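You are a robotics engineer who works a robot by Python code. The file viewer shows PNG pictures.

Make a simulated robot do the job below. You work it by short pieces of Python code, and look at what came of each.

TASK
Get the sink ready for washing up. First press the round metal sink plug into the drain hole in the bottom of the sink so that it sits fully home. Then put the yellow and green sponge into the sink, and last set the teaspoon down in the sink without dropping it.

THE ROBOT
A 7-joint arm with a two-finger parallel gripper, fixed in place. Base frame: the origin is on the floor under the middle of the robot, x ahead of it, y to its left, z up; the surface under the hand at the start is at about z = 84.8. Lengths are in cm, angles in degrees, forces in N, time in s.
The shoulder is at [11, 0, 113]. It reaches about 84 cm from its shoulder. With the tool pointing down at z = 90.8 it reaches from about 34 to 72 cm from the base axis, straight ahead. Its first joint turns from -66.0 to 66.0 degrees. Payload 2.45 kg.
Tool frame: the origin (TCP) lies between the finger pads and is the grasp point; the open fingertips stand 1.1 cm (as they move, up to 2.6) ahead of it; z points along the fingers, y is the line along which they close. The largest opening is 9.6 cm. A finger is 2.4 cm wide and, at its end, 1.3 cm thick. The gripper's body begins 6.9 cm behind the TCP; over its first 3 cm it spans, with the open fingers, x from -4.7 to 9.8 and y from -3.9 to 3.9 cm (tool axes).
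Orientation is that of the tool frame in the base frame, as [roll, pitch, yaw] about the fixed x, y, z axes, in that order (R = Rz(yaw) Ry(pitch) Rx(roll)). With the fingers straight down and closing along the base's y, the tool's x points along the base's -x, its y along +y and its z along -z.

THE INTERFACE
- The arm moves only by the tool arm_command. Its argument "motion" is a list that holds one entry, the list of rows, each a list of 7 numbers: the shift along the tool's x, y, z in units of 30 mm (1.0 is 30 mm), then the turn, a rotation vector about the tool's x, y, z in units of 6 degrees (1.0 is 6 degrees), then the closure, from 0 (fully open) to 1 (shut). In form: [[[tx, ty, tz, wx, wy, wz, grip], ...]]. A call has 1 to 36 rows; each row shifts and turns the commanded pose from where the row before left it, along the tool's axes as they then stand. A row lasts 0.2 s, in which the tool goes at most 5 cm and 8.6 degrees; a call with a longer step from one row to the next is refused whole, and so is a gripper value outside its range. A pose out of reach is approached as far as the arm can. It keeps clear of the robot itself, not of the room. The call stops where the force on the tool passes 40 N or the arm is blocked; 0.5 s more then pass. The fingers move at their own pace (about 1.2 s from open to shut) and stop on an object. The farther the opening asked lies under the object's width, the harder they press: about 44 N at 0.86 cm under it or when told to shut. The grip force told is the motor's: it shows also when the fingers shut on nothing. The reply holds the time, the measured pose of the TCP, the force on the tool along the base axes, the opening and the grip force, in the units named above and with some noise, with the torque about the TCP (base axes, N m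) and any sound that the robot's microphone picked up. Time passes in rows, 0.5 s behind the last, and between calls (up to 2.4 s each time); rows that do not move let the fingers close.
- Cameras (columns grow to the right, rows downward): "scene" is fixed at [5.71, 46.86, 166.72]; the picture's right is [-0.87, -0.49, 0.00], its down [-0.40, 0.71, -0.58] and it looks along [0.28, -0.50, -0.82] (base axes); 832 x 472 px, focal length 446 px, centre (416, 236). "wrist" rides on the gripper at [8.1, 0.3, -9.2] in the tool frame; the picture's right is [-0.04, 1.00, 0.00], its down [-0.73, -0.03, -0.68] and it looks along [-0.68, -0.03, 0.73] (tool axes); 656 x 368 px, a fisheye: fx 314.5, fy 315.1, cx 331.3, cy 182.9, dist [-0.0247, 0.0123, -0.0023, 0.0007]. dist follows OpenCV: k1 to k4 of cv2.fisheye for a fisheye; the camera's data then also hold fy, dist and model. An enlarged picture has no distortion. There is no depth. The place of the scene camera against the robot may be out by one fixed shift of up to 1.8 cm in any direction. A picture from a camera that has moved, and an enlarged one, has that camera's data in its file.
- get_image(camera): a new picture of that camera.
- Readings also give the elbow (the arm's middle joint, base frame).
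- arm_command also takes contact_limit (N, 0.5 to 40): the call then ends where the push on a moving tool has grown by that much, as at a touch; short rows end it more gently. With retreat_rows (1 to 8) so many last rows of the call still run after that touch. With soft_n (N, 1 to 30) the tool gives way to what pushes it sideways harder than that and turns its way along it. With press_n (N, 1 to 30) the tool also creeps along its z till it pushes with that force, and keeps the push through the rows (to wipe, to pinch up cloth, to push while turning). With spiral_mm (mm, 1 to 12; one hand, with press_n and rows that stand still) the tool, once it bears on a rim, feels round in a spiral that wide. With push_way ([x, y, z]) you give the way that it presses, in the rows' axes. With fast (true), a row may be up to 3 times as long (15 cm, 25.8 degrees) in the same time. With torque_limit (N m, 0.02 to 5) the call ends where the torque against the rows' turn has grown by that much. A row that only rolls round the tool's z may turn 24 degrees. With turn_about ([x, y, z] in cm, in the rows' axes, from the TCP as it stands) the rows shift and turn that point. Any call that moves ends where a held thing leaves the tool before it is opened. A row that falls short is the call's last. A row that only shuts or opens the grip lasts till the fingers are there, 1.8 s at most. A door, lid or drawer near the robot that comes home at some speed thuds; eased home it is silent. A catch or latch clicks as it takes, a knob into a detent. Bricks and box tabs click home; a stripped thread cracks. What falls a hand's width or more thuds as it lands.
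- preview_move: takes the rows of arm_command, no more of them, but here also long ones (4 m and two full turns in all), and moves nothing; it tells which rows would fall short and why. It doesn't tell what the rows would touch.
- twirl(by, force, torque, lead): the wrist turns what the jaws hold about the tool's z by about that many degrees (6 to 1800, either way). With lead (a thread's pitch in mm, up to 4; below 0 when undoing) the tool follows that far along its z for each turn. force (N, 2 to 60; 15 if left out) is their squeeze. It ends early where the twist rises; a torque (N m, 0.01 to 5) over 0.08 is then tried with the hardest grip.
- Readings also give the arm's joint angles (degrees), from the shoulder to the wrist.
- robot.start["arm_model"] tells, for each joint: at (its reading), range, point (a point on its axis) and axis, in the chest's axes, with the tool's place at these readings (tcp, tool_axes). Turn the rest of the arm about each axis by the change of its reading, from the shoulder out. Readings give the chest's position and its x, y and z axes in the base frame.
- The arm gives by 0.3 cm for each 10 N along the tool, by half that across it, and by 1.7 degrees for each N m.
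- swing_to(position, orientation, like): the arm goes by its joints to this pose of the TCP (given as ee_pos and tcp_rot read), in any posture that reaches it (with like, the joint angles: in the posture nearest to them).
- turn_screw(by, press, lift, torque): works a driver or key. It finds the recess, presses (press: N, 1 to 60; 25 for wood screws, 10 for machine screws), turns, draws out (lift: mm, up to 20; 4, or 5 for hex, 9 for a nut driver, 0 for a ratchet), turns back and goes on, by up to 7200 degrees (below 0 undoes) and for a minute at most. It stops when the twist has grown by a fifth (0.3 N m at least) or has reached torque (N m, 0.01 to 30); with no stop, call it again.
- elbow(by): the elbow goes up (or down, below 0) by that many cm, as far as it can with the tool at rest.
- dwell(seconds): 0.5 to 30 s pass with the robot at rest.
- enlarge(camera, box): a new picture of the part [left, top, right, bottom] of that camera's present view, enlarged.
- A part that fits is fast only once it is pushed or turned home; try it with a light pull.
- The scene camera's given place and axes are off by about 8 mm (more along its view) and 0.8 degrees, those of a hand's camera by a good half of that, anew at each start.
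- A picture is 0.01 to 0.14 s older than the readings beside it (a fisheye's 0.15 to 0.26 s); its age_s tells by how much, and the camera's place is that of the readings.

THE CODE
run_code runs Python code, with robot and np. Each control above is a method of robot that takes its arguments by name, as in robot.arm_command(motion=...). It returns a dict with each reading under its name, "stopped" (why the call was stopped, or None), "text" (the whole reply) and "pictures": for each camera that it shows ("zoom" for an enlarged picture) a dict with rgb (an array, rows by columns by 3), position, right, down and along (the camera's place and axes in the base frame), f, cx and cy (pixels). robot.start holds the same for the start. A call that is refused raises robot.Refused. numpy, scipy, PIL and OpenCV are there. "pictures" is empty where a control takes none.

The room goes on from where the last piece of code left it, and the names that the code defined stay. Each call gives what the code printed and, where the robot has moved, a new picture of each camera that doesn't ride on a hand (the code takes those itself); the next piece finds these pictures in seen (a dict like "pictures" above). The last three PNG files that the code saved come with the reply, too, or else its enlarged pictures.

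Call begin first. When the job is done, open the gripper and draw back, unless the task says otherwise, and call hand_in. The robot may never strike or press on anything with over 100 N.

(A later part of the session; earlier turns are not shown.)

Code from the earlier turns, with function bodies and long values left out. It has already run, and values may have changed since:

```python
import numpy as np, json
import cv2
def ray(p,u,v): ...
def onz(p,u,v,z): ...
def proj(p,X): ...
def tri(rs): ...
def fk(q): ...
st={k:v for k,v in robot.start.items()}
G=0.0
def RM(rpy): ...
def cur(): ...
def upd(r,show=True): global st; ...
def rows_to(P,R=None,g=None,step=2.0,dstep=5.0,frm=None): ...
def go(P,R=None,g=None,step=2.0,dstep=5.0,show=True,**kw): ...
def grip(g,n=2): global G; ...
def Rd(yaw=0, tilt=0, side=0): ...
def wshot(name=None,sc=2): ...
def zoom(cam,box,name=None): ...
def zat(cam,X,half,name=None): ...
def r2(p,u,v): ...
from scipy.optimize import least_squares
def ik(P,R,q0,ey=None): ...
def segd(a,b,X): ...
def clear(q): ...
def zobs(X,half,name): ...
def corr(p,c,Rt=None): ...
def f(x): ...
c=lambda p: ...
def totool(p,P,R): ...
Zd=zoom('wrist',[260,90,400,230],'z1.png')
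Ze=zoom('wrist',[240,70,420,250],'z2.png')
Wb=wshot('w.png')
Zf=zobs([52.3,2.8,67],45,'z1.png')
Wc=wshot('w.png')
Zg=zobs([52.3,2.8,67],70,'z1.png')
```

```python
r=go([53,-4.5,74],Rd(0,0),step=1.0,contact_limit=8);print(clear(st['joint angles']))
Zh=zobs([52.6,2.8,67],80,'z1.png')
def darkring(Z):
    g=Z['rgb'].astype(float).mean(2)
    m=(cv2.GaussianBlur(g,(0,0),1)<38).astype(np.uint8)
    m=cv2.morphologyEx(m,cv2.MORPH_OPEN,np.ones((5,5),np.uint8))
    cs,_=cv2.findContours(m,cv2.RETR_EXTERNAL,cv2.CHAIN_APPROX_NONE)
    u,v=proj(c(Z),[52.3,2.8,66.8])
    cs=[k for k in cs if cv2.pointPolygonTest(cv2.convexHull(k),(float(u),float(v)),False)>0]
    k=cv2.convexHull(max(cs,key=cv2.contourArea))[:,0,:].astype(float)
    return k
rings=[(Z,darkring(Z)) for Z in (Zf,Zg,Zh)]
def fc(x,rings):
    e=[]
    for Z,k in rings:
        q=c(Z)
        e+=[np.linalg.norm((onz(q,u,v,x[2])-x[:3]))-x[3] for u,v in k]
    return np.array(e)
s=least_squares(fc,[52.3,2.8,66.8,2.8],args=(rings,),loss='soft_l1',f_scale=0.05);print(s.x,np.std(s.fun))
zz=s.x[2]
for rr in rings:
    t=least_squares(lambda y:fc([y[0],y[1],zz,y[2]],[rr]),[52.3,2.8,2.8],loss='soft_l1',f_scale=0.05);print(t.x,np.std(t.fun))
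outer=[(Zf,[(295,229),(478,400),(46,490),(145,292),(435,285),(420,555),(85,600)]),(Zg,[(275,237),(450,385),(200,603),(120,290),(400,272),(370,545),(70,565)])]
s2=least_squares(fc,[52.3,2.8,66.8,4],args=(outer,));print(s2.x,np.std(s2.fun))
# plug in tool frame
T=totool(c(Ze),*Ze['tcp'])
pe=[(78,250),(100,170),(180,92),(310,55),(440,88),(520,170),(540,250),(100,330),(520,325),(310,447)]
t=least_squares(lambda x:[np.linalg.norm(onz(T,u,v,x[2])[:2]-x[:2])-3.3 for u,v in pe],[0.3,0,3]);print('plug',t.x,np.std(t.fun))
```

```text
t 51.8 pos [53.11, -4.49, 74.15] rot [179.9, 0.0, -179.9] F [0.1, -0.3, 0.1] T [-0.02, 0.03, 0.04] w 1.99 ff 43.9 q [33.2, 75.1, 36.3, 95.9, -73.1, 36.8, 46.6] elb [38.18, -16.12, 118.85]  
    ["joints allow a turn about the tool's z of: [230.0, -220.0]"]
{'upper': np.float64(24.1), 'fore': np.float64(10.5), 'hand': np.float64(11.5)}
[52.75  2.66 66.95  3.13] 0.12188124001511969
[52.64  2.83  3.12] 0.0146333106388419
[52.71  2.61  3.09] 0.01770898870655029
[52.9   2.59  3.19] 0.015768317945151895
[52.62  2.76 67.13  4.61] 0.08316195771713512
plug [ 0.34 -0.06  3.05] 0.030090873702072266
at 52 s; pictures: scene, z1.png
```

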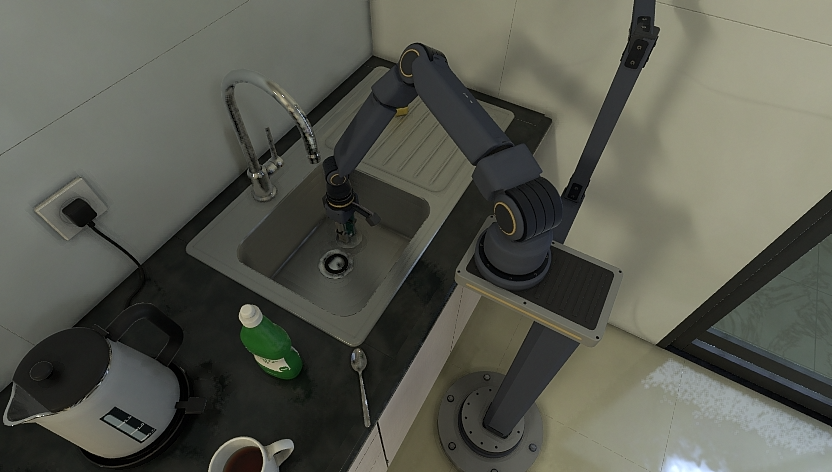

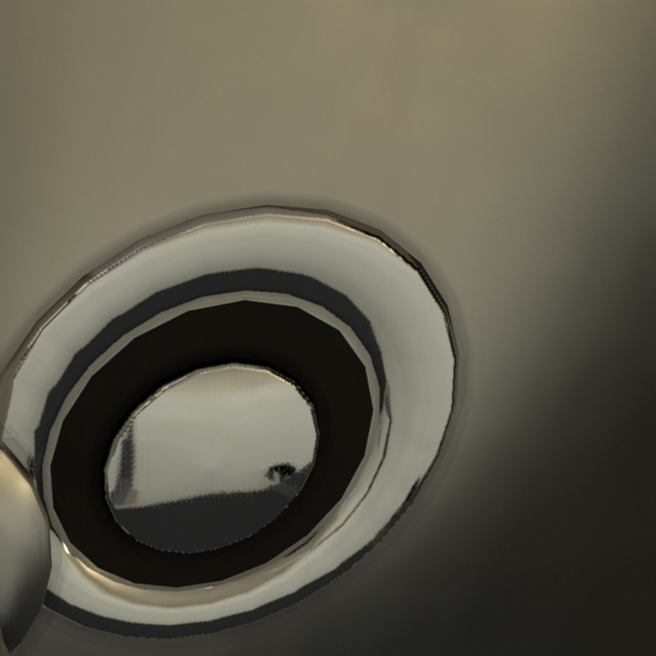

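```python
upd(robot.elbow(by=-6));print(clear(st['joint angles']))
r=go([55,-1,73.5],Rd(0,0),step=0.7,contact_limit=5);print(clear(st['joint angles']))
if not r['stopped'] and clear(st['joint angles'])['fore']>9.5:
    r=go([57.5,2.6,73.5],Rd(0,0),step=0.7,contact_limit=5);print(clear(st['joint angles']))
Zi=zobs([52.9,2.8,67],95,'z1.png')
zoom('scene',[260,80,440,300],'z2.png')
```

```text
t 52.8 pos [53.16, -4.5, 74.13] rot [179.9, 0.0, 180.0] F [-0.2, -0.4, -0.4] T [0.0, 0.01, 0.02] w 1.99 ff 43.6 q [44.9, 87.0, 54.5, 95.7, -90.5, 54.4, 50.1] elb [35.49, -21.3, 113.25]  
{'upper': np.float64(28.9), 'fore': np.float64(11.4), 'hand': np.float64(11.5)}
t 54.9 pos [55.0, -1.15, 73.29] rot [179.9, 0.0, -179.9] F [-0.5, -0.3, 0.1] T [0.0, -0.01, 0.0] w 1.99 ff 43.7 q [39.1, 89.2, 55.5, 91.0, -89.7, 55.4, 51.6] elb [37.52, -18.9, 111.92]  
    ["joints allow a turn about the tool's z of: [120.0, -220.0]"]
{'upper': np.float64(25.8), 'fore': np.float64(9.6), 'hand': np.float64(10.7)}
t 57.1 pos [57.5, 2.69, 73.47] rot [179.9, -0.1, -179.9] F [-0.1, 0.5, -0.9] T [-0.02, 0.0, 0.0] w 1.99 ff 43.8 q [32.2, 91.0, 57.6, 83.8, -87.3, 57.7, 51.2] elb [39.36, -15.15, 110.74]  
    ["joints allow a turn about the tool's z of: [120.0, -220.0]"]
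{'upper': np.float64(21.8), 'fore': np.float64(7.2), 'hand': np.float64(11.0)}
at 57 s; pictures: scene, z1.png, z2.png
```

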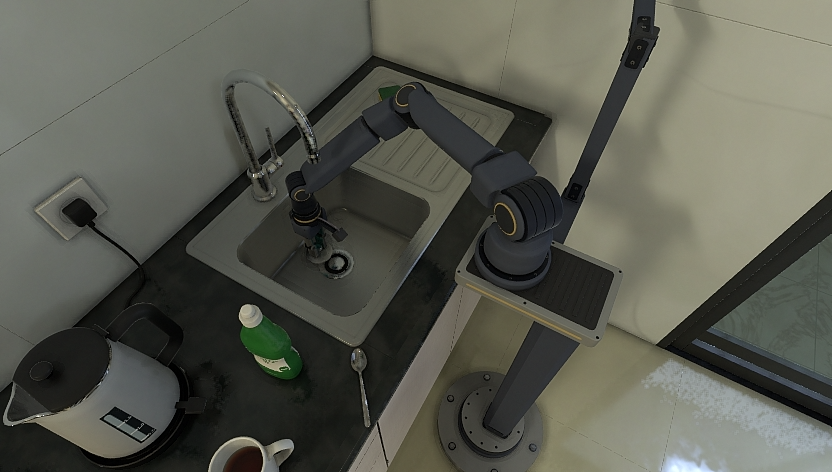

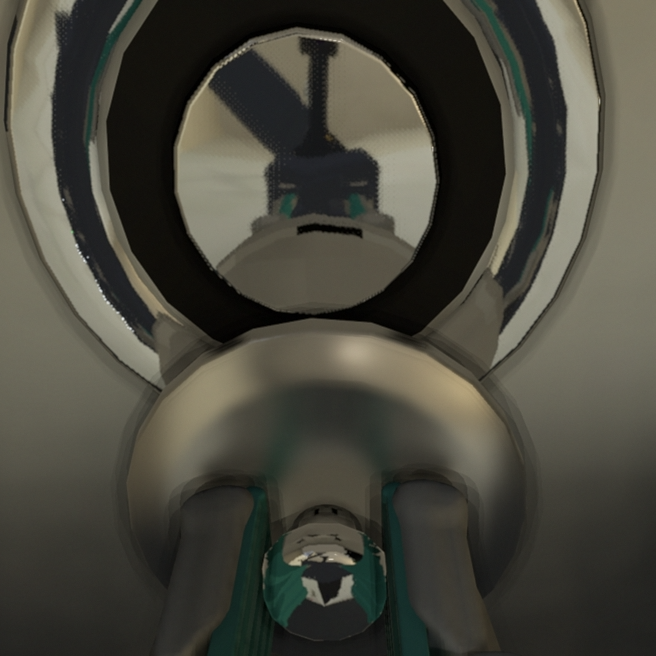

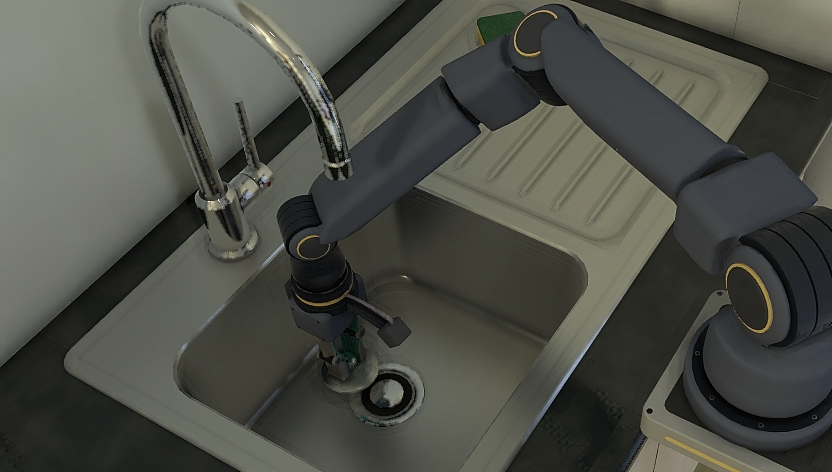

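```python
g=Zi['rgb'].astype(float).mean(2)
m=(cv2.GaussianBlur(g,(0,0),1)<32).astype(np.uint8)
pts=[]
for v in range(5,290,10):
    xs=np.where(m[v,100:520])[0]+100
    # longest runs near the ring only
    runs=np.split(xs,np.where(np.diff(xs)>1)[0]+1); runs=[k for k in runs if len(k)>45]
    if len(runs)>=2: pts+= [(runs[0][0]-.5,v),(runs[-1][-1]+.5,v)]
rings2=rings+[(Zi,np.array(pts))]
s=least_squares(fc,[52.3,2.8,66.8,2.8],args=(rings2,),loss='soft_l1',f_scale=0.05);print(s.x,np.std(s.fun))
for zz in (66.9,67.2,67.5):
  print(zz)
  for rr in rings2:
    t=least_squares(lambda y:fc([y[0],y[1],zz,y[2]],[rr]),[52.3,2.8,2.8],loss='soft_l1',f_scale=0.05);print(t.x,round(np.std(t.fun),3))
```

```text
[52.74  2.64 67.02  3.17] 0.11316292386656274
66.9
[52.66  2.84  3.12] 0.015
[52.74  2.62  3.1 ] 0.018
[52.93  2.61  3.2 ] 0.016
[52.84  2.64  3.24] 0.012
67.2
[52.55  2.76  3.09] 0.015
[52.56  2.51  3.06] 0.018
[52.77  2.49  3.14] 0.016
[52.76  2.65  3.18] 0.012
67.5
[52.43  2.67  3.07] 0.014
[52.38  2.4   3.02] 0.017
[52.61  2.37  3.08] 0.015
[52.68  2.67  3.12] 0.012
at 57 s; pictures: none, as the robot has not moved
```

```python
TG=np.array([53.12,2.69])
r=go([*TG,72.3],Rd(0,0),step=0.5,contact_limit=5);print(clear(st['joint angles']))
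e=TG-np.array(st['ee_pos'][:2])
if np.linalg.norm(e)>0.1: go([*(np.array(st['ee_pos'][:2])+0.7*e),72.0],Rd(0,0),step=0.2,contact_limit=5)
Zj=zoom('wrist',[220,20,430,230],'z1.png');Zj['tcp']=cur()
p0=cur()[0]
r=go([p0[0],p0[1],69.6],None,step=0.1,contact_limit=3)
Zk=zoom('wrist',[220,20,430,230],'z2.png');Zk['tcp']=cur()
zoom('scene',[300,225,375,290],'z3.png')
```

```text
t 59.5 pos [53.11, 2.82, 72.42] rot [-179.7, 0.3, 179.5] F [0.5, -0.2, 0.1] T [-0.02, 0.01, 0.02] w 1.99 ff 44.1 q [35.0, 89.8, 54.2, 94.6, -93.7, 54.5, 61.4] elb [38.82, -16.37, 111.54]  
    ["joints allow a turn about the tool's z of: [110.0, -230.0]"]
{'upper': np.float64(23.5), 'fore': np.float64(8.0), 'hand': np.float64(10.5)}
t 60.5 pos [53.1, 2.83, 72.08] rot [180.0, 0.0, 180.0] F [0.4, -0.5, -0.5] T [-0.01, -0.02, -0.04] w 1.99 ff 43.7 q [35.5, 90.9, 54.8, 93.9, -93.9, 54.9, 60.0] elb [38.51, -16.87, 110.83]  
    ["joints allow a turn about the tool's z of: [110.0, -230.0]"]
t 62.5 pos [53.16, 2.81, 71.37] rot [180.0, 0.0, 180.0] F [0.4, -0.5, 0.5] T [-0.01, 0.03, -0.05] w 1.99 ff 43.8 q [35.2, 91.5, 54.3, 93.3, -94.3, 54.4, 60.1] elb [38.62, -16.64, 110.68] STOP stopped in row 8: the force on the tool changed by as much as was asked; the commanded pose now lies on the row's line, as far along as the tool got
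    ["joints allow a turn about the tool's z of: [110.0, -230.0]", "stopped in row 8: the force on the tool changed by as much as was asked; the commanded pose now lies on the row's line, as far along as the tool got"]
at 62 s; pictures: scene, z1.png, z2.png, z3.png
```

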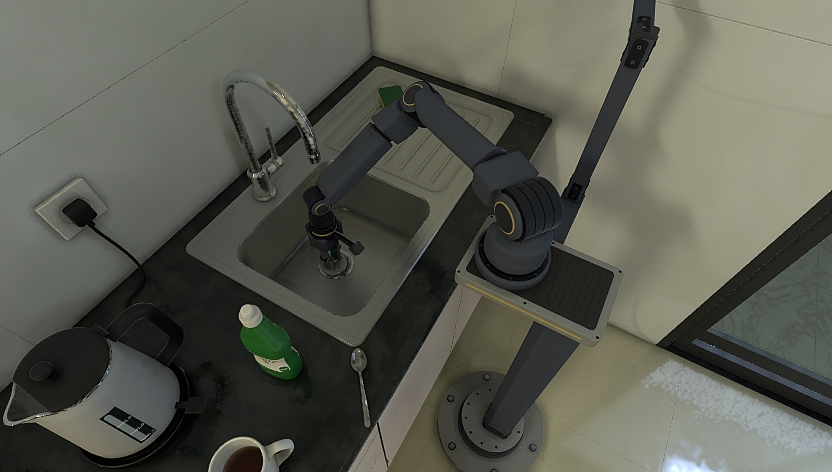

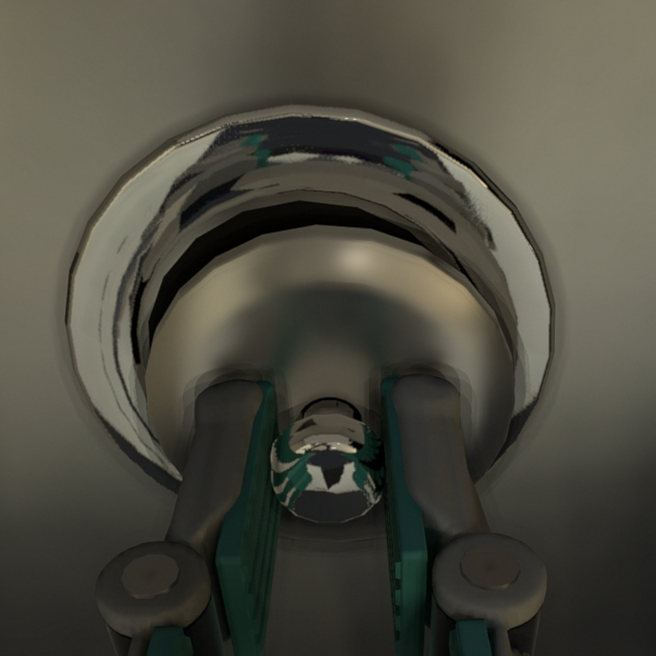

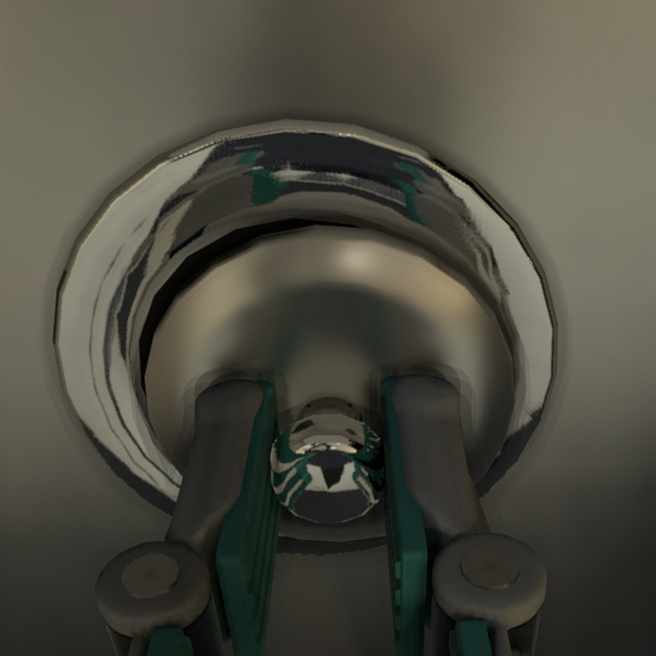

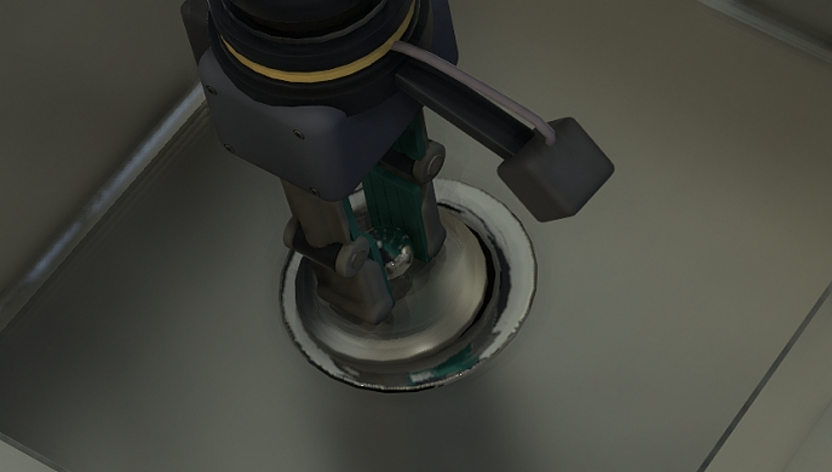

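```python
def circ(Z,pts,r=None,z=None,x0=(0,0,4,4.6)):
    T=totool(c(Z),*Z['tcp'])
    def f(x):
        zz=x[2] if z is None else z; rr=x[3] if r is None else r
        return [np.linalg.norm(onz(T,u,v,zz)[:2]-x[:2])-rr for u,v in pts]
    t=least_squares(f,x0);return t.x,round(np.std(t.fun),3)
fk_=[(54,335),(62,280),(100,205),(190,140),(290,120),(430,153),(510,220),(556,330),(545,410),(480,497),(170,512),(80,425),(330,553)]
fj_=[(66,320),(73,265),(110,190),(200,123),(300,104),(430,138),(510,205),(553,315),(540,400),(478,482),(178,494),(90,405)]
pk=[(146,385),(160,325),(215,260),(320,225),(420,248),(485,300),(513,375),(500,440),(160,445)]
for Z,pp in((Zj,fj_),(Zk,fk_)):
    print(circ(Z,pp),circ(Z,pp,r=4.6),circ(Z,pp,r=4.5))
print(circ(Zk,pk,r=3.3),circ(Zk,pk))
```

```text
(array([ 8.87,  0.47, -9.44,  0.  ]), np.float64(0.0)) (array([ 0.31, -0.46,  4.72,  4.6 ]), np.float64(0.035)) (array([ 0.5 , -0.44,  4.41,  4.6 ]), np.float64(0.034))
(array([ 8.98,  0.46, -9.69,  0.  ]), np.float64(0.0)) (array([ 0.39, -0.54,  3.91,  4.6 ]), np.float64(0.031)) (array([ 0.58, -0.52,  3.61,  4.6 ]), np.float64(0.031))
(array([ 0.32, -0.12,  3.11,  4.6 ]), np.float64(0.021)) (array([ 8.98,  0.46, -9.69,  0.  ]), np.float64(0.0))
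at 62 s; pictures: none, as the robot has not moved
```

```python
def rel(d,step=0.1,**kw):
    p,R=cur(); return go(p+np.array(d,float),None,step=step,**kw)
rel([0,0,0.3]);rel([-0.05,-0.42,0],contact_limit=5)
r=rel([0,0,-1.8],contact_limit=3)
Zl=zoom('wrist',[220,20,430,230],'z2.png');Zl['tcp']=cur()
zoom('scene',[300,225,375,290],'z3.png')
```

```text
t 63.5 pos [53.05, 2.75, 71.81] rot [180.0, 0.0, 180.0] F [-0.6, 0.9, -0.1] T [-0.01, -0.01, -0.02] w 1.99 ff 44.1 q [35.3, 91.1, 54.4, 93.8, -94.1, 54.5, 60.2] elb [38.48, -17.05, 110.75]  
    ["joints allow a turn about the tool's z of: [110.0, -230.0]"]
t 64.7 pos [53.1, 2.36, 71.77] rot [179.9, 0.0, 180.0] F [0.3, 0.1, -0.7] T [0.0, -0.04, 0.0] w 1.99 ff 43.8 q [35.8, 90.8, 54.2, 94.0, -94.0, 54.3, 59.8] elb [38.35, -17.22, 110.79]  
    ["joints allow a turn about the tool's z of: [110.0, -230.0]"]
t 66.2 pos [53.21, 2.33, 71.39] rot [180.0, 0.0, 180.0] F [-0.2, -0.3, -0.1] T [0.0, -0.01, -0.01] w 1.99 ff 44.1 q [35.7, 91.2, 53.9, 93.4, -94.1, 54.0, 59.5] elb [38.29, -16.87, 110.42] STOP stopped in row 5: the force on the tool changed by as much as was asked; the commanded pose now lies on the row's line, as far along as the tool got
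    ["joints allow a turn about the tool's z of: [110.0, -230.0]", "stopped in row 5: the force on the tool changed by as much as was asked; the commanded pose now lies on the row's line, as far along as the tool got"]
at 66 s; pictures: scene, z2.png, z3.png
```

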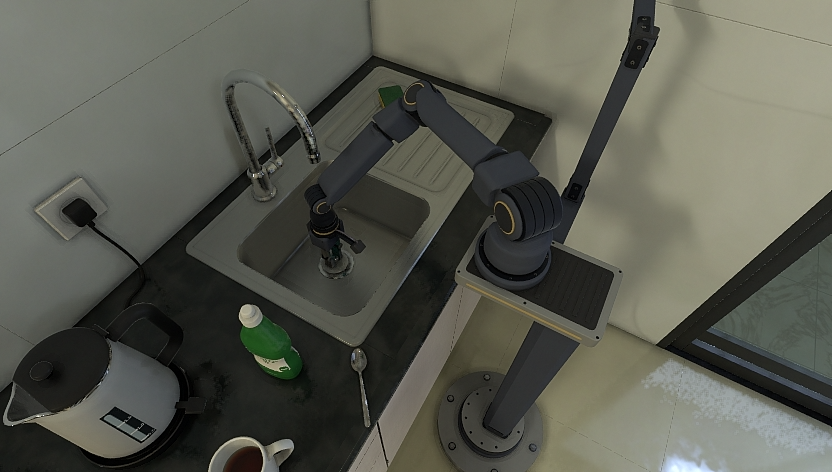

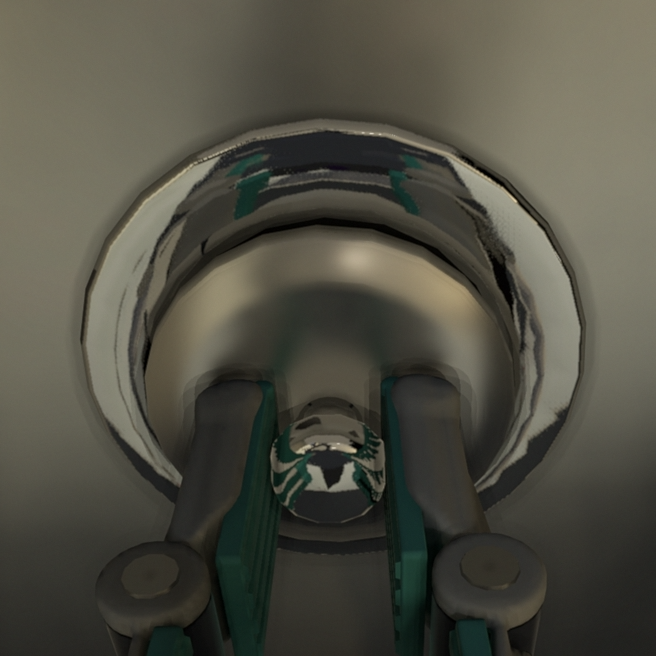

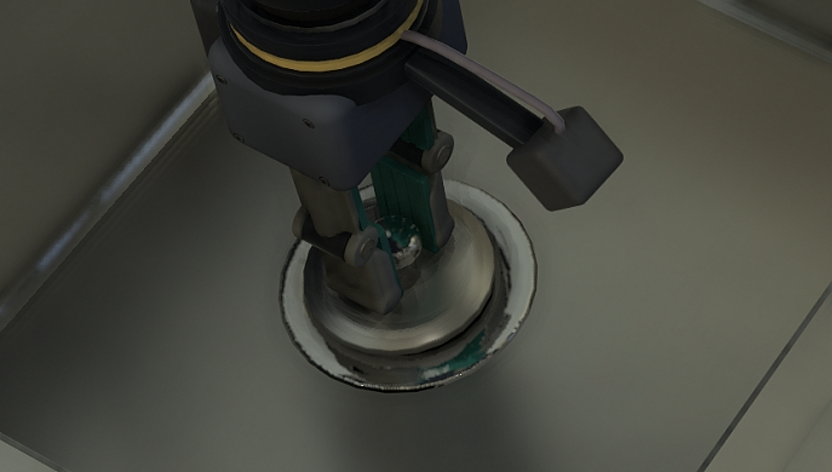

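```python
rel([-0.13,0,0.05])
r=upd(robot.arm_command(motion=[[[0,0,0,0,0,0,1.0]]*15],press_n=20,spiral_mm=3))
Zm=zoom('wrist',[220,20,430,230],'z2.png');Zm['tcp']=cur()
zoom('scene',[300,225,375,290],'z3.png')
```

```text
t 66.9 pos [52.98, 2.25, 71.4] rot [179.9, 0.0, 179.9] F [0.1, -0.1, 0.2] T [0.01, 0.03, -0.02] w 1.99 ff 43.8 q [35.8, 91.1, 53.8, 93.9, -94.3, 53.9, 59.9] elb [38.35, -16.81, 110.39]  
    ["joints allow a turn about the tool's z of: [110.0, -230.0]"]
t 84.0 pos [52.91, 1.85, 71.36] rot [179.9, 0.1, 179.0] F [3.9, 1.3, 6.1] T [0.0, 0.08, 0.04] w 1.95 ff 44.1 q [34.1, 88.2, 50.0, 93.9, -91.1, 49.7, 60.6] elb [39.05, -16.39, 111.94]  
    ['mean force: [-0.26, -0.3, 7.45]', "joints allow a turn about the tool's z of: [110.0, -230.0]", 'the tool went since the first touch: [-0.01, -0.39, -0.06]']
at 84 s; pictures: scene, z2.png, z3.png
```

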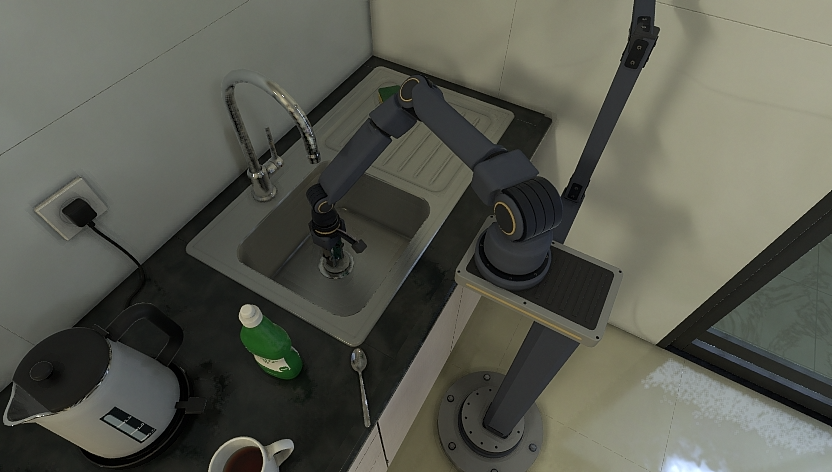

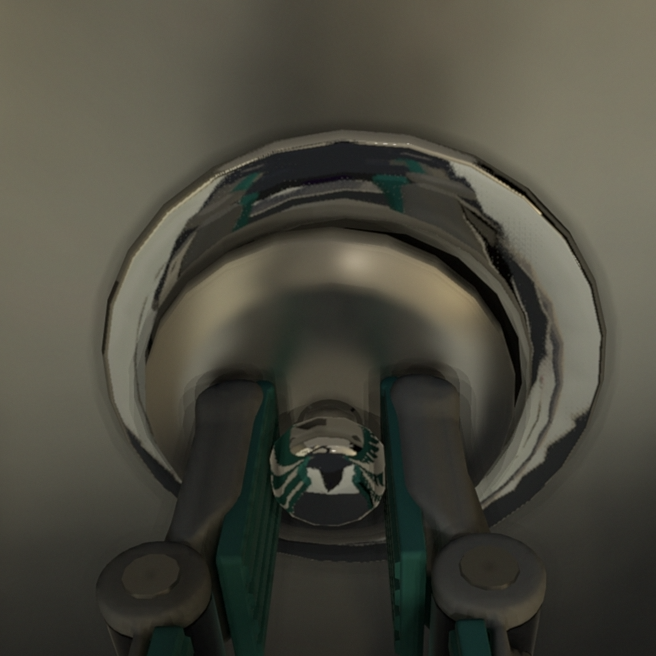

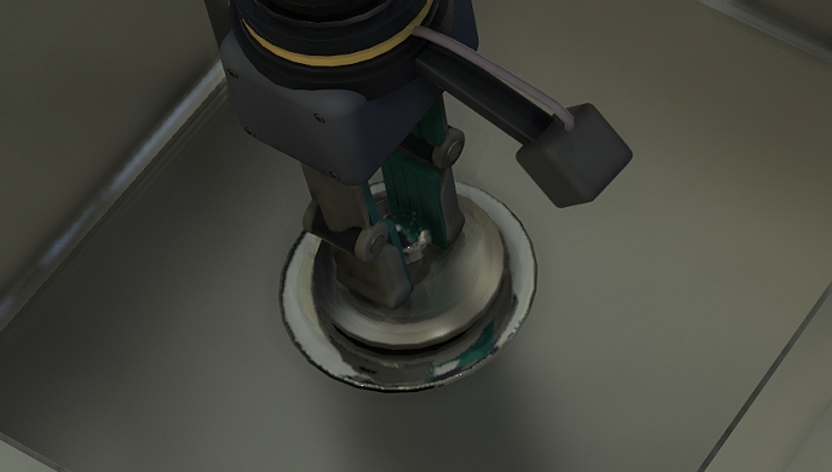

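```python
rel([0,0,0.5]);
go([53.05,2.3,71.8],Rd(0,0),step=0.1)
r=rel([0,0,-1.0],contact_limit=2)
upd(robot.dwell(seconds=0.7))
Zn=zoom('wrist',[220,20,430,230],'z2.png');Zn['tcp']=cur()
Sn=zoom('scene',[308,240,364,286],'z3.png')
```

```text
t 85.4 pos [52.87, 1.7, 71.43] rot [179.9, 0.1, -179.9] F [0.2, 0.3, -0.3] T [-0.05, 0.04, 0.01] w 1.95 ff 44.2 q [34.2, 87.9, 49.8, 94.4, -91.0, 49.6, 59.7] elb [38.79, -16.31, 112.55]  
    ["joints allow a turn about the tool's z of: [110.0, -230.0]"]
t 87.0 pos [52.82, 2.51, 71.85] rot [-179.8, -0.3, -179.9] F [0.1, 0.1, -0.9] T [0.01, -0.01, -0.03] w 1.95 ff 44.0 q [33.2, 87.6, 50.2, 94.1, -90.1, 50.5, 59.9] elb [39.42, -16.15, 112.63]  
    ["joints allow a turn about the tool's z of: [110.0, -230.0]"]
t 89.0 pos [52.98, 2.41, 71.39] rot [-179.8, -0.3, -179.9] F [0.5, -1.2, 1.1] T [-0.03, 0.0, 0.0] w 1.95 ff 44.2 q [32.8, 88.1, 49.8, 93.4, -90.2, 50.1, 59.7] elb [39.22, -15.8, 112.55] STOP stopped in row 7: the force on the tool changed by as much as was asked; the commanded pose now lies on the row's line, as far along as the tool got
    ["joints allow a turn about the tool's z of: [110.0, -230.0]", "stopped in row 7: the force on the tool changed by as much as was asked; the commanded pose now lies on the row's line, as far along as the tool got"]
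t 89.7 pos [52.99, 2.43, 71.39] rot [-179.8, -0.3, -179.9] F [0.4, 0.3, -0.4] T [0.01, -0.02, 0.0] w 1.95 ff 43.9 q [32.8, 88.1, 49.8, 93.4, -90.2, 50.1, 59.7] elb [39.22, -15.8, 112.55]  
    ['mean force: [-0.05, -0.4, 0.49]']
at 90 s; pictures: scene, z2.png, z3.png
```

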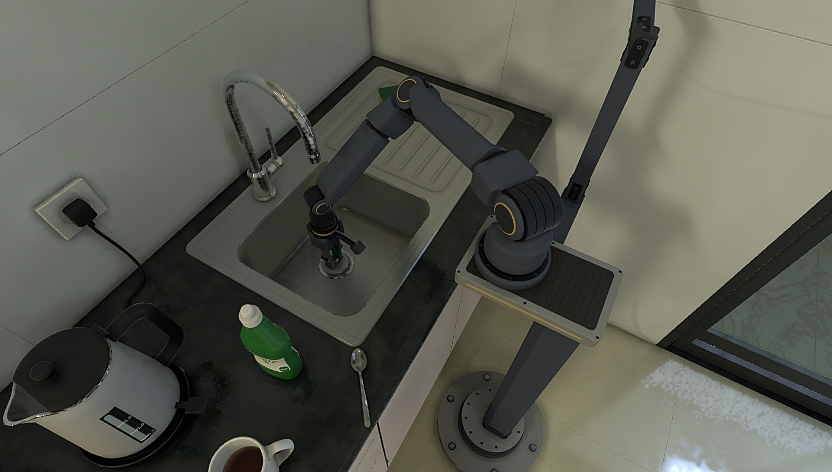

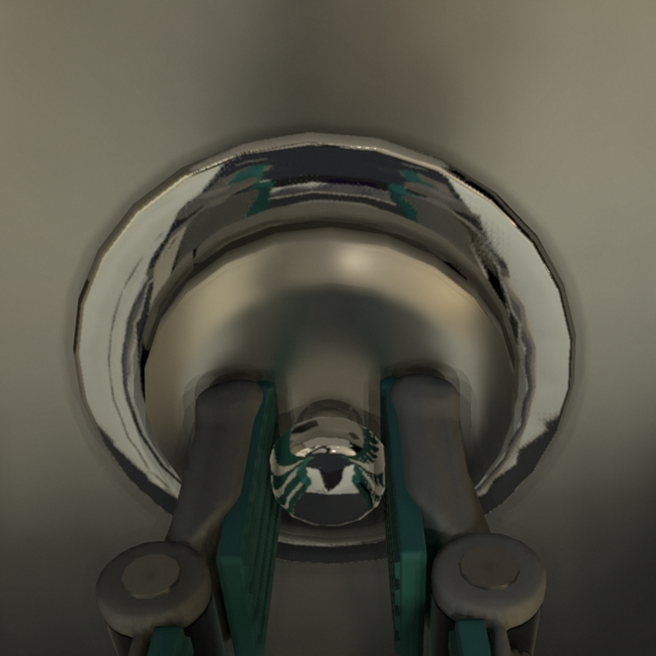

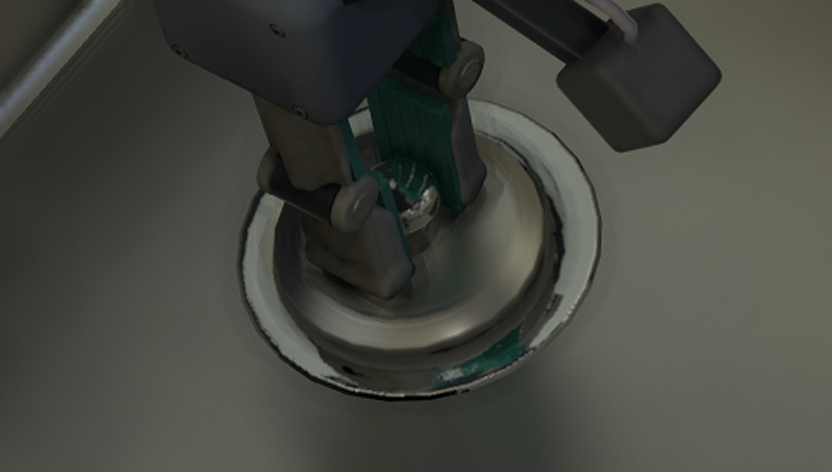

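```python
sf=[(237,270),(245,220),(262,190),(602,235),(590,185),(550,132),(490,100),(590,295),(540,358),(470,392),(400,401),(330,388),(275,352),(247,310)]
sp=[(274,250),(285,292),(320,330),(390,350),(450,340),(505,308),(540,260),(545,220),(530,175),(500,148),(285,205)]
wf=[(74,350),(82,295),(125,212),(215,152),(310,132),(450,165),(530,232),(575,340),(565,415),(480,515),(175,520),(100,440),(330,561)]
wp=[(146,385),(160,325),(215,262),(320,227),(420,250),(485,302),(515,378),(500,443),(160,447)]
Wq=c(Zn)
def f(x):
    F=x[:3];Pp=x[3:6];rf,rp=x[6:8];S=dict(Sn);S['position']=Sn['position']+x[8:11]
    e=[np.linalg.norm(onz(Wq,u,v,F[2])-F)-rf for u,v in wf]+[np.linalg.norm(onz(Wq,u,v,Pp[2])-Pp)-rp for u,v in wp]
    e+=[np.linalg.norm(onz(S,u,v,F[2])-F)-rf for u,v in sf]+[np.linalg.norm(onz(S,u,v,Pp[2])-Pp)-rp for u,v in sp]
    return np.r_[np.array(e)/0.04,x[8:11]/1.5,(Pp[2]-(71.39-3.1))/0.3]
s=least_squares(f,[52.7,2.3,67.4,52.7,2.3,68.3,4.6,3.3,0,0,0]);print(s.x,np.std(s.fun),s.x[3:6]-s.x[:3])
Cv=np.linalg.inv(s.jac.T@s.jac);print([np.sqrt(Cv[i,i]+Cv[i+3,i+3]-2*Cv[i,i+3]) for i in range(3)])
```

```text
[52.55  2.39 67.75 52.73  2.48 68.18  4.54  3.35 -0.74 -1.61 -1.08] 0.9312704250254197 [0.18 0.09 0.43]
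[np.float64(0.03601404464599216), np.float64(0.023030906523888083), np.float64(0.064108259263287)]
at 90 s; pictures: none, as the robot has not moved
```

```python
def raw(d,n=1,**kw):
    R=cur()[1];t=R.T@np.array(d,float)/3/n
    return upd(robot.arm_command(motion=[[[*map(float,t),0,0,0,float(G)]]*n+[[0,0,0,0,0,0,float(G)]]*2],**kw),False)
def brief():
    print(st['t'],st['ee_pos'],st['tcp_rot'],'F',st.get('mean force',st['contact_force']),'T',st['wrist_torque'],'w',st['grip_width'],st['stopped'] or '',[l for l in st['text'].split('\n') if 'sound' in l or 'hear' in l or 'click' in l])
raw([-0.16,-0.08,0.1]);brief()
for i in range(6):
    raw([0,0,-0.15]);brief()
    if st['contact_force'][2]>24:break
Zo=zoom('wrist',[220,20,430,230],'z2.png');Zo['tcp']=cur()
So=zoom('scene',[308,240,364,286],'z3.png')
```

```text
90.3 [52.56, 2.35, 71.39] [-179.8, -0.3, -179.9] F [-0.08, 0.06, -0.38] T [0.02, -0.02, -0.01] w 1.95  []
91.0 [52.66, 2.36, 71.38] [-179.8, -0.3, -179.9] F [0.27, -0.49, 0.62] T [0.01, 0.03, -0.01] w 1.95  []
91.7 [52.65, 2.36, 71.37] [-179.9, -0.2, -179.9] F [-1.43, -0.78, 4.85] T [0.07, -0.05, 0.01] w 1.95  []
92.4 [52.66, 2.36, 71.36] [-179.9, -0.2, -179.9] F [-1.95, -0.56, 7.99] T [0.05, -0.09, -0.01] w 1.95  []
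93.1 [52.67, 2.37, 71.36] [-179.9, -0.2, -179.9] F [-2.64, -1.05, 10.51] T [0.06, -0.03, -0.02] w 1.95  []
93.8 [52.69, 2.37, 71.35] [-179.9, -0.2, -179.9] F [-3.26, -0.86, 14.04] T [0.05, -0.02, 0.02] w 1.95  []
94.5 [52.7, 2.37, 71.35] [-179.9, -0.2, -179.9] F [-1.74, -0.44, 18.01] T [0.06, 0.05, -0.03] w 1.95  []
at 95 s; pictures: scene, z2.png, z3.png
```

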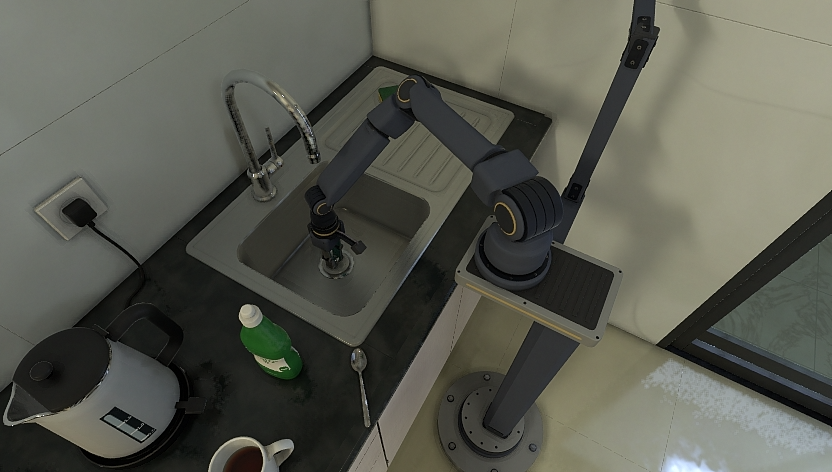

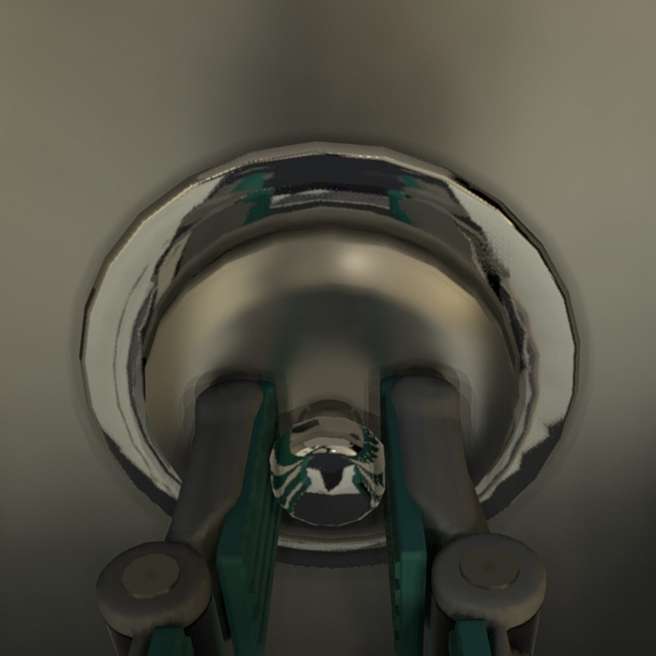

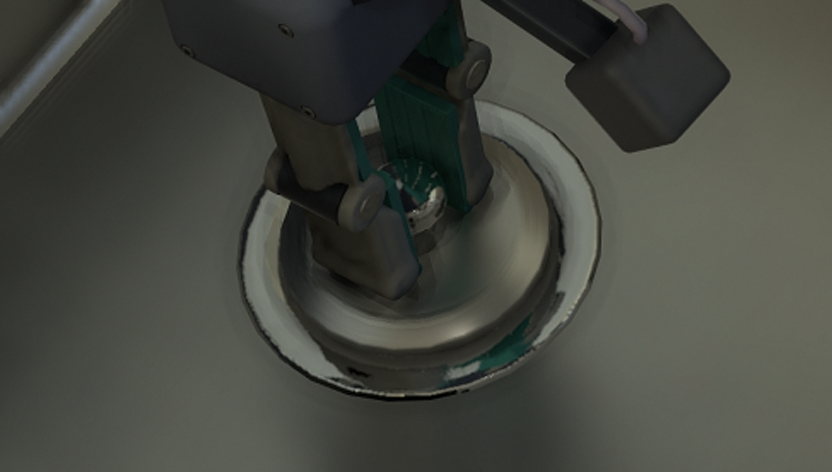

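```python
for i in range(5):
    raw([0,0,-0.15]);brief()
    if st['mean force'][2]>28:break
n=i+1
print(st['text'])
raw([0,0,0.15*(n+4)],n=4);brief()
for i in range(4):
    raw([0,0,0.1]);brief()
    if st['mean force'][2]<-3:break
```

```text
95.2 [52.71, 2.38, 71.35] [-179.9, -0.2, -179.9] F [-2.86, -0.67, 22.64] T [-0.02, 0.1, 0.01] w 1.95  []
95.9 [52.84, 2.37, 71.24] [-179.9, -0.2, -179.9] F [-4.35, -0.75, 26.34] T [0.05, 0.06, 0.0] w 1.95  []
96.6 [52.84, 2.37, 71.24] [-179.9, -0.2, -179.9] F [-5.32, -1.1, 30.57] T [0.0, 0.11, 0.03] w 1.95  []
t: 96.6
ee_pos: [52.84, 2.37, 71.24]
tcp_rot: [-179.9, -0.2, -179.9]
contact_force: [-4.8, -1.7, 31.0]
mean force: [-5.32, -1.1, 30.57]
wrist_torque: [0.0, 0.11, 0.03]
grip_width: 1.95
finger_force: 44.3
joint angles: [32.9, 88.0, 49.5, 93.5, -90.2, 49.6, 59.8]
elbow: [39.14, -15.89, 112.56]
joints allow a turn about the tool's z of: [110.0, -230.0]
chest position: [10.95, 0.0, 112.96]
chest axes: [[1.0, 0.0, 0.0005], [0.0, 1.0, 0.0], [-0.0005, 0.0, 1.0]]
97.9 [52.8, 2.37, 71.24] [-179.9, -0.1, -179.9] F [2.1, -0.74, 2.95] T [0.06, -0.05, -0.03] w 1.95  []
98.6 [52.61, 2.56, 71.39] [-179.8, -0.3, -179.9] F [0.14, 0.07, 0.74] T [0.0, -0.02, 0.02] w 1.95  []
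99.3 [52.61, 2.57, 71.39] [-179.8, -0.3, -179.9] F [-0.44, -0.13, 0.37] T [0.04, 0.01, -0.01] w 1.95  []
100.0 [52.67, 2.63, 71.54] [-179.8, -0.3, -179.9] F [-0.14, 0.01, -0.29] T [0.01, 0.01, -0.02] w 1.95  []
100.9 [52.93, 2.37, 71.67] [-179.8, -0.3, -179.9] F [-0.16, 0.02, -0.7] T [-0.01, 0.0, -0.02] w 1.95  []
at 101 s; pictures: scene
```

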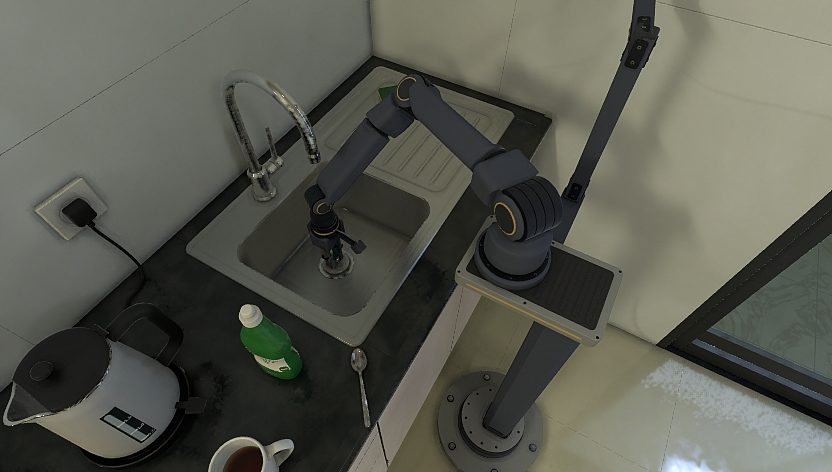

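```python
def touch(dz=-1.5,lim=2.5):
    r=rel([0,0,dz],contact_limit=lim,show=False)
    raw([0,0,-0.2]);brief()
for xy in ([52.8,0.0],[52.8,-3.0],[52.8,-6.2]):
    p=cur()[0]
    go([p[0],p[1],72.2],Rd(0,0),step=0.3,show=False)
    go([*xy,72.2],Rd(0,0),step=0.6,contact_limit=5,show=False)
    touch(-2)
    raw([0,0,0.7],n=2)
print(clear(st['joint angles']))
Zp=zobs([52.9,2.3,67.5],85,'z1.png')
zoom('scene',[305,205,385,290],'z3.png')
```

```text
106.5 [52.85, 0.12, 71.25] [-180.0, 0.0, 179.6] F [-1.04, -0.12, 2.31] T [-0.05, -0.06, -0.03] w 1.95  []
113.2 [52.72, -2.98, 71.3] [-179.9, 0.0, -179.7] F [-2.5, 1.06, 5.5] T [-0.02, -0.06, -0.03] w 1.95  []
119.6 [52.74, -6.29, 71.32] [-179.9, 0.0, 179.8] F [-0.14, -2.06, 4.77] T [0.09, 0.05, 0.09] w 1.95  []
{'upper': np.float64(27.9), 'fore': np.float64(13.8), 'hand': np.float64(14.3)}
at 121 s; pictures: scene, z1.png, z3.png
```

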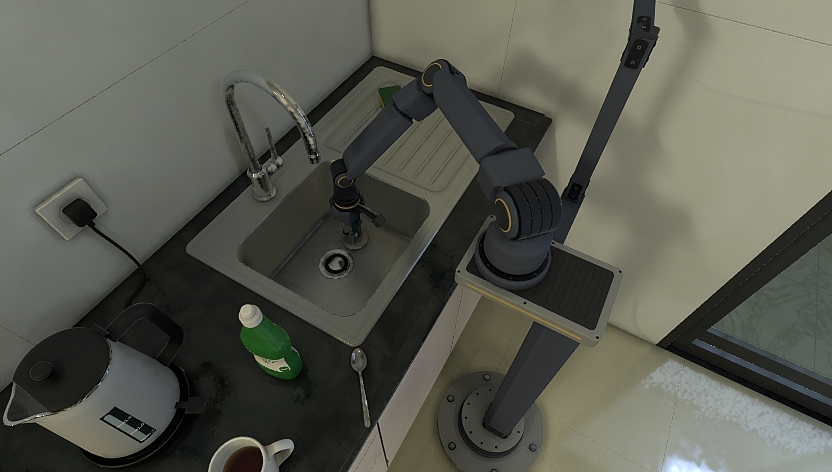

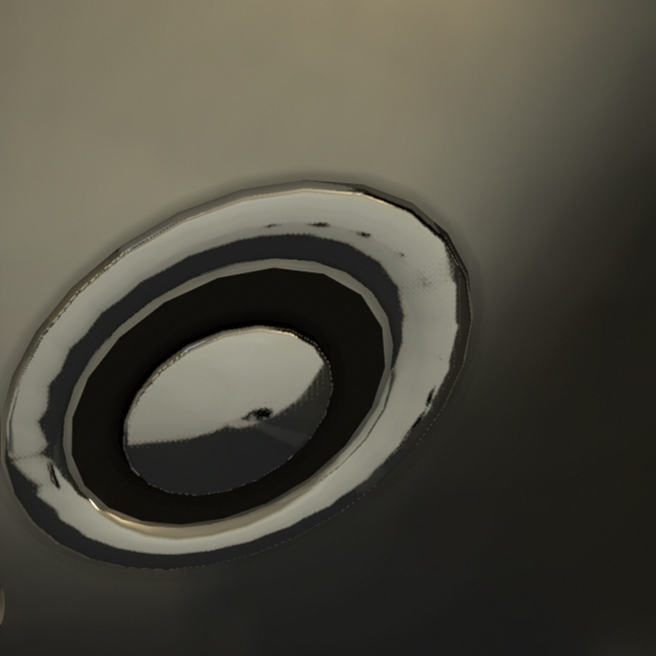

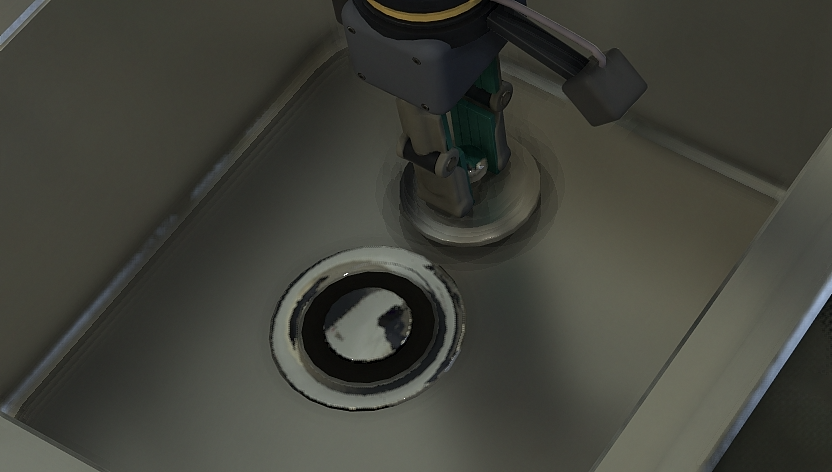

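```python
touch(-1.5);raw([0,0,0.15]);brief()
PP=cur()[0].copy()
grip(0.65,3)
rel([0,0,3.2],step=0.5,show=False)
grip(1.0,3)
go([52.5,2.4,73.5],Rd(0,0),step=0.6,contact_limit=5,show=False);print(clear(st['joint angles']));brief()
go([52.5,2.4,71.2],Rd(0,0),step=0.3,contact_limit=3,show=False)
touch(-2.5)
Zq=zoom('wrist',[220,20,430,230],'z2.png');Zq['tcp']=cur()
So=zoom('scene',[305,205,385,290],'z3.png')
```

```text
123.2 [52.71, -6.18, 71.24] [-179.9, 0.0, 179.8] F [-2.07, -0.1, 5.6] T [-0.01, -0.05, -0.01] w 1.95  []
123.9 [52.71, -6.18, 71.24] [-179.9, 0.0, 179.8] F [-1.51, -0.32, 2.98] T [-0.05, -0.05, -0.04] w 1.95  []
t 125.3 pos [52.72, -6.19, 71.22] rot [-179.9, 0.0, 179.8] F [1.0, -1.0, 2.8] T [0.02, -0.01, -0.03] w 3.29 ff 0.2 q [42.0, 85.3, 45.5, 93.0, -86.4, 45.5, 47.9] elb [36.13, -19.96, 113.41]  
    ['mean force: [-0.12, -0.16, 2.58]', "joints allow a turn about the tool's z of: [230.0, -220.0]"]
t 128.4 pos [52.79, -6.2, 74.61] rot [-179.9, 0.0, 179.8] F [0.2, -0.3, 0.0] T [0.03, 0.0, 0.0] w 0.02 ff 34.1 q [43.0, 80.7, 47.2, 96.6, -83.5, 46.9, 47.6] elb [35.96, -20.51, 116.13]  
    ['mean force: [-0.09, -0.03, 0.0]', "joints allow a turn about the tool's z of: [230.0, -220.0]"]
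{'upper': np.float64(22.5), 'fore': np.float64(6.9), 'hand': np.float64(9.3)}
132.3 [52.61, 2.38, 73.51] [-179.9, 0.0, 179.8] F [-0.8, -0.5, -0.1] T [0.0, -0.03, -0.01] w 0.02  []
137.1 [52.47, 2.49, 70.55] [-179.9, 0.0, 179.8] F [-1.69, -0.37, 5.43] T [-0.03, 0.05, 0.01] w 0.02  []
at 137 s; pictures: scene, z2.png, z3.png
```

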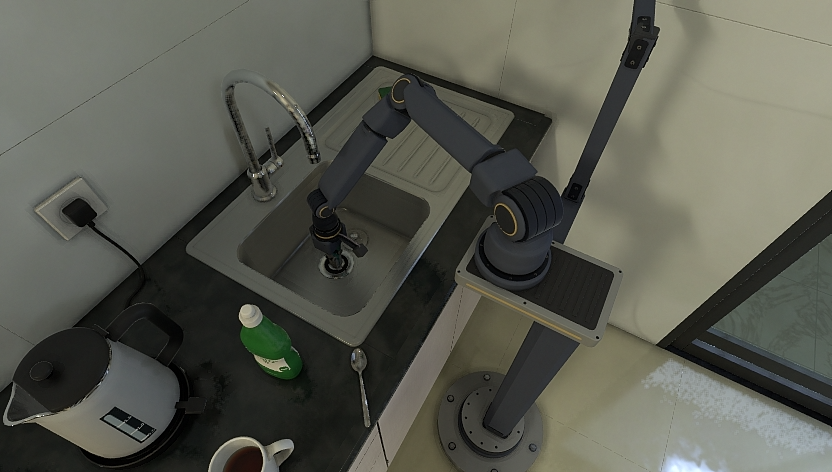

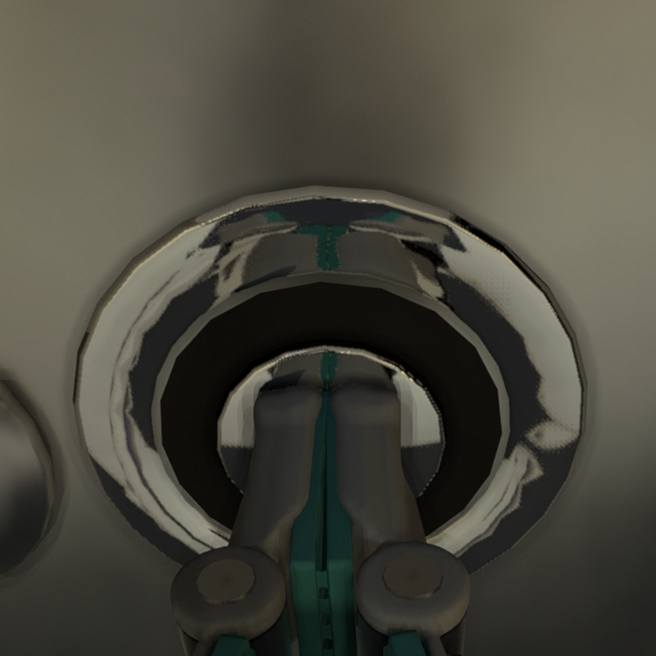

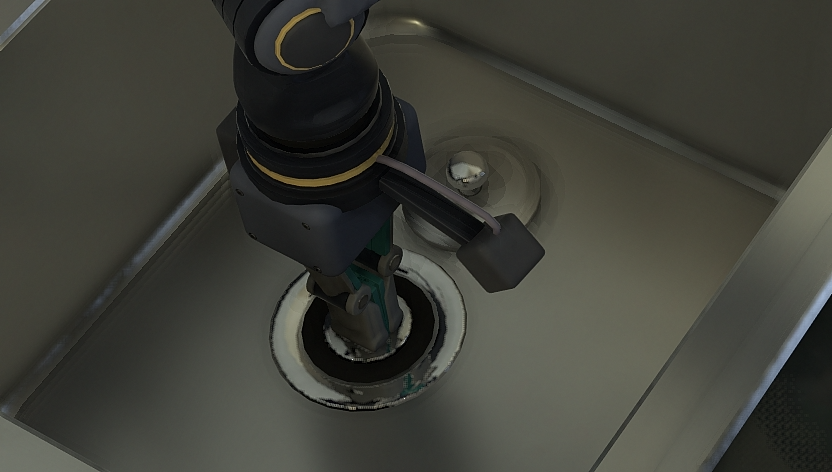

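```python
raw([0,0,1.2],n=3)
upd(robot.elbow(by=-5));print(clear(st['joint angles']))
go([58,-1.2,71.5],Rd(0,0),step=0.6,contact_limit=5,show=False);print(clear(st['joint angles']));brief()
touch(-2.5)
raw([0,0,1.2],n=3)
go([53.5,4.5,71.5],Rd(0,0),step=0.6,contact_limit=5,show=False);print(clear(st['joint angles']));brief()
touch(-2.5)
raw([0,0,1.2],n=3)
go([52.5,2.4,71.5],Rd(0,0),step=0.6,contact_limit=5,show=False);print(clear(st['joint angles']));brief()
touch(-2.5)
raw([0,0,1.2],n=3)
```

```text
t 139.0 pos [52.59, 2.4, 71.42] rot [-179.9, -0.1, 179.7] F [-0.6, 0.0, -0.4] T [-0.01, -0.01, 0.02] w 0.02 ff 34.0 q [38.8, 95.1, 58.5, 94.8, -98.7, 59.3, 60.1] elb [37.53, -18.38, 108.55]  
{'upper': np.float64(25.5), 'fore': np.float64(9.6), 'hand': np.float64(11.3)}
{'upper': np.float64(24.8), 'fore': np.float64(11.2), 'hand': np.float64(13.5)}
142.0 [57.91, -1.27, 71.65] [179.9, -0.1, -179.7] F [-0.3, 0.3, 0.0] T [0.0, 0.01, 0.0] w 0.02  []
145.8 [57.83, -1.1, 70.5] [179.9, -0.1, -179.7] F [-1.62, -0.07, 5.56] T [0.0, -0.02, -0.02] w 0.02  []
{'upper': np.float64(23.3), 'fore': np.float64(8.5), 'hand': np.float64(11.5)}
150.2 [53.3, 4.26, 71.58] [-180.0, 0.0, -179.7] F [0.3, 0.5, 0.7] T [0.02, 0.01, -0.03] w 0.02  []
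153.7 [53.35, 4.43, 70.54] [-180.0, 0.0, -179.8] F [-0.45, -2.04, 5.3] T [-0.01, -0.03, -0.03] w 0.02  []
{'upper': np.float64(25.1), 'fore': np.float64(9.6), 'hand': np.float64(11.4)}
156.1 [52.3, 2.32, 71.29] [179.9, 0.3, -180.0] F [-0.2, 0.3, -0.4] T [-0.01, 0.0, 0.01] w 0.02  []
159.4 [52.53, 2.44, 70.54] [180.0, 0.2, -180.0] F [-0.09, -0.48, 2.94] T [-0.02, 0.03, 0.0] w 0.02  []
at 161 s; pictures: scene
```

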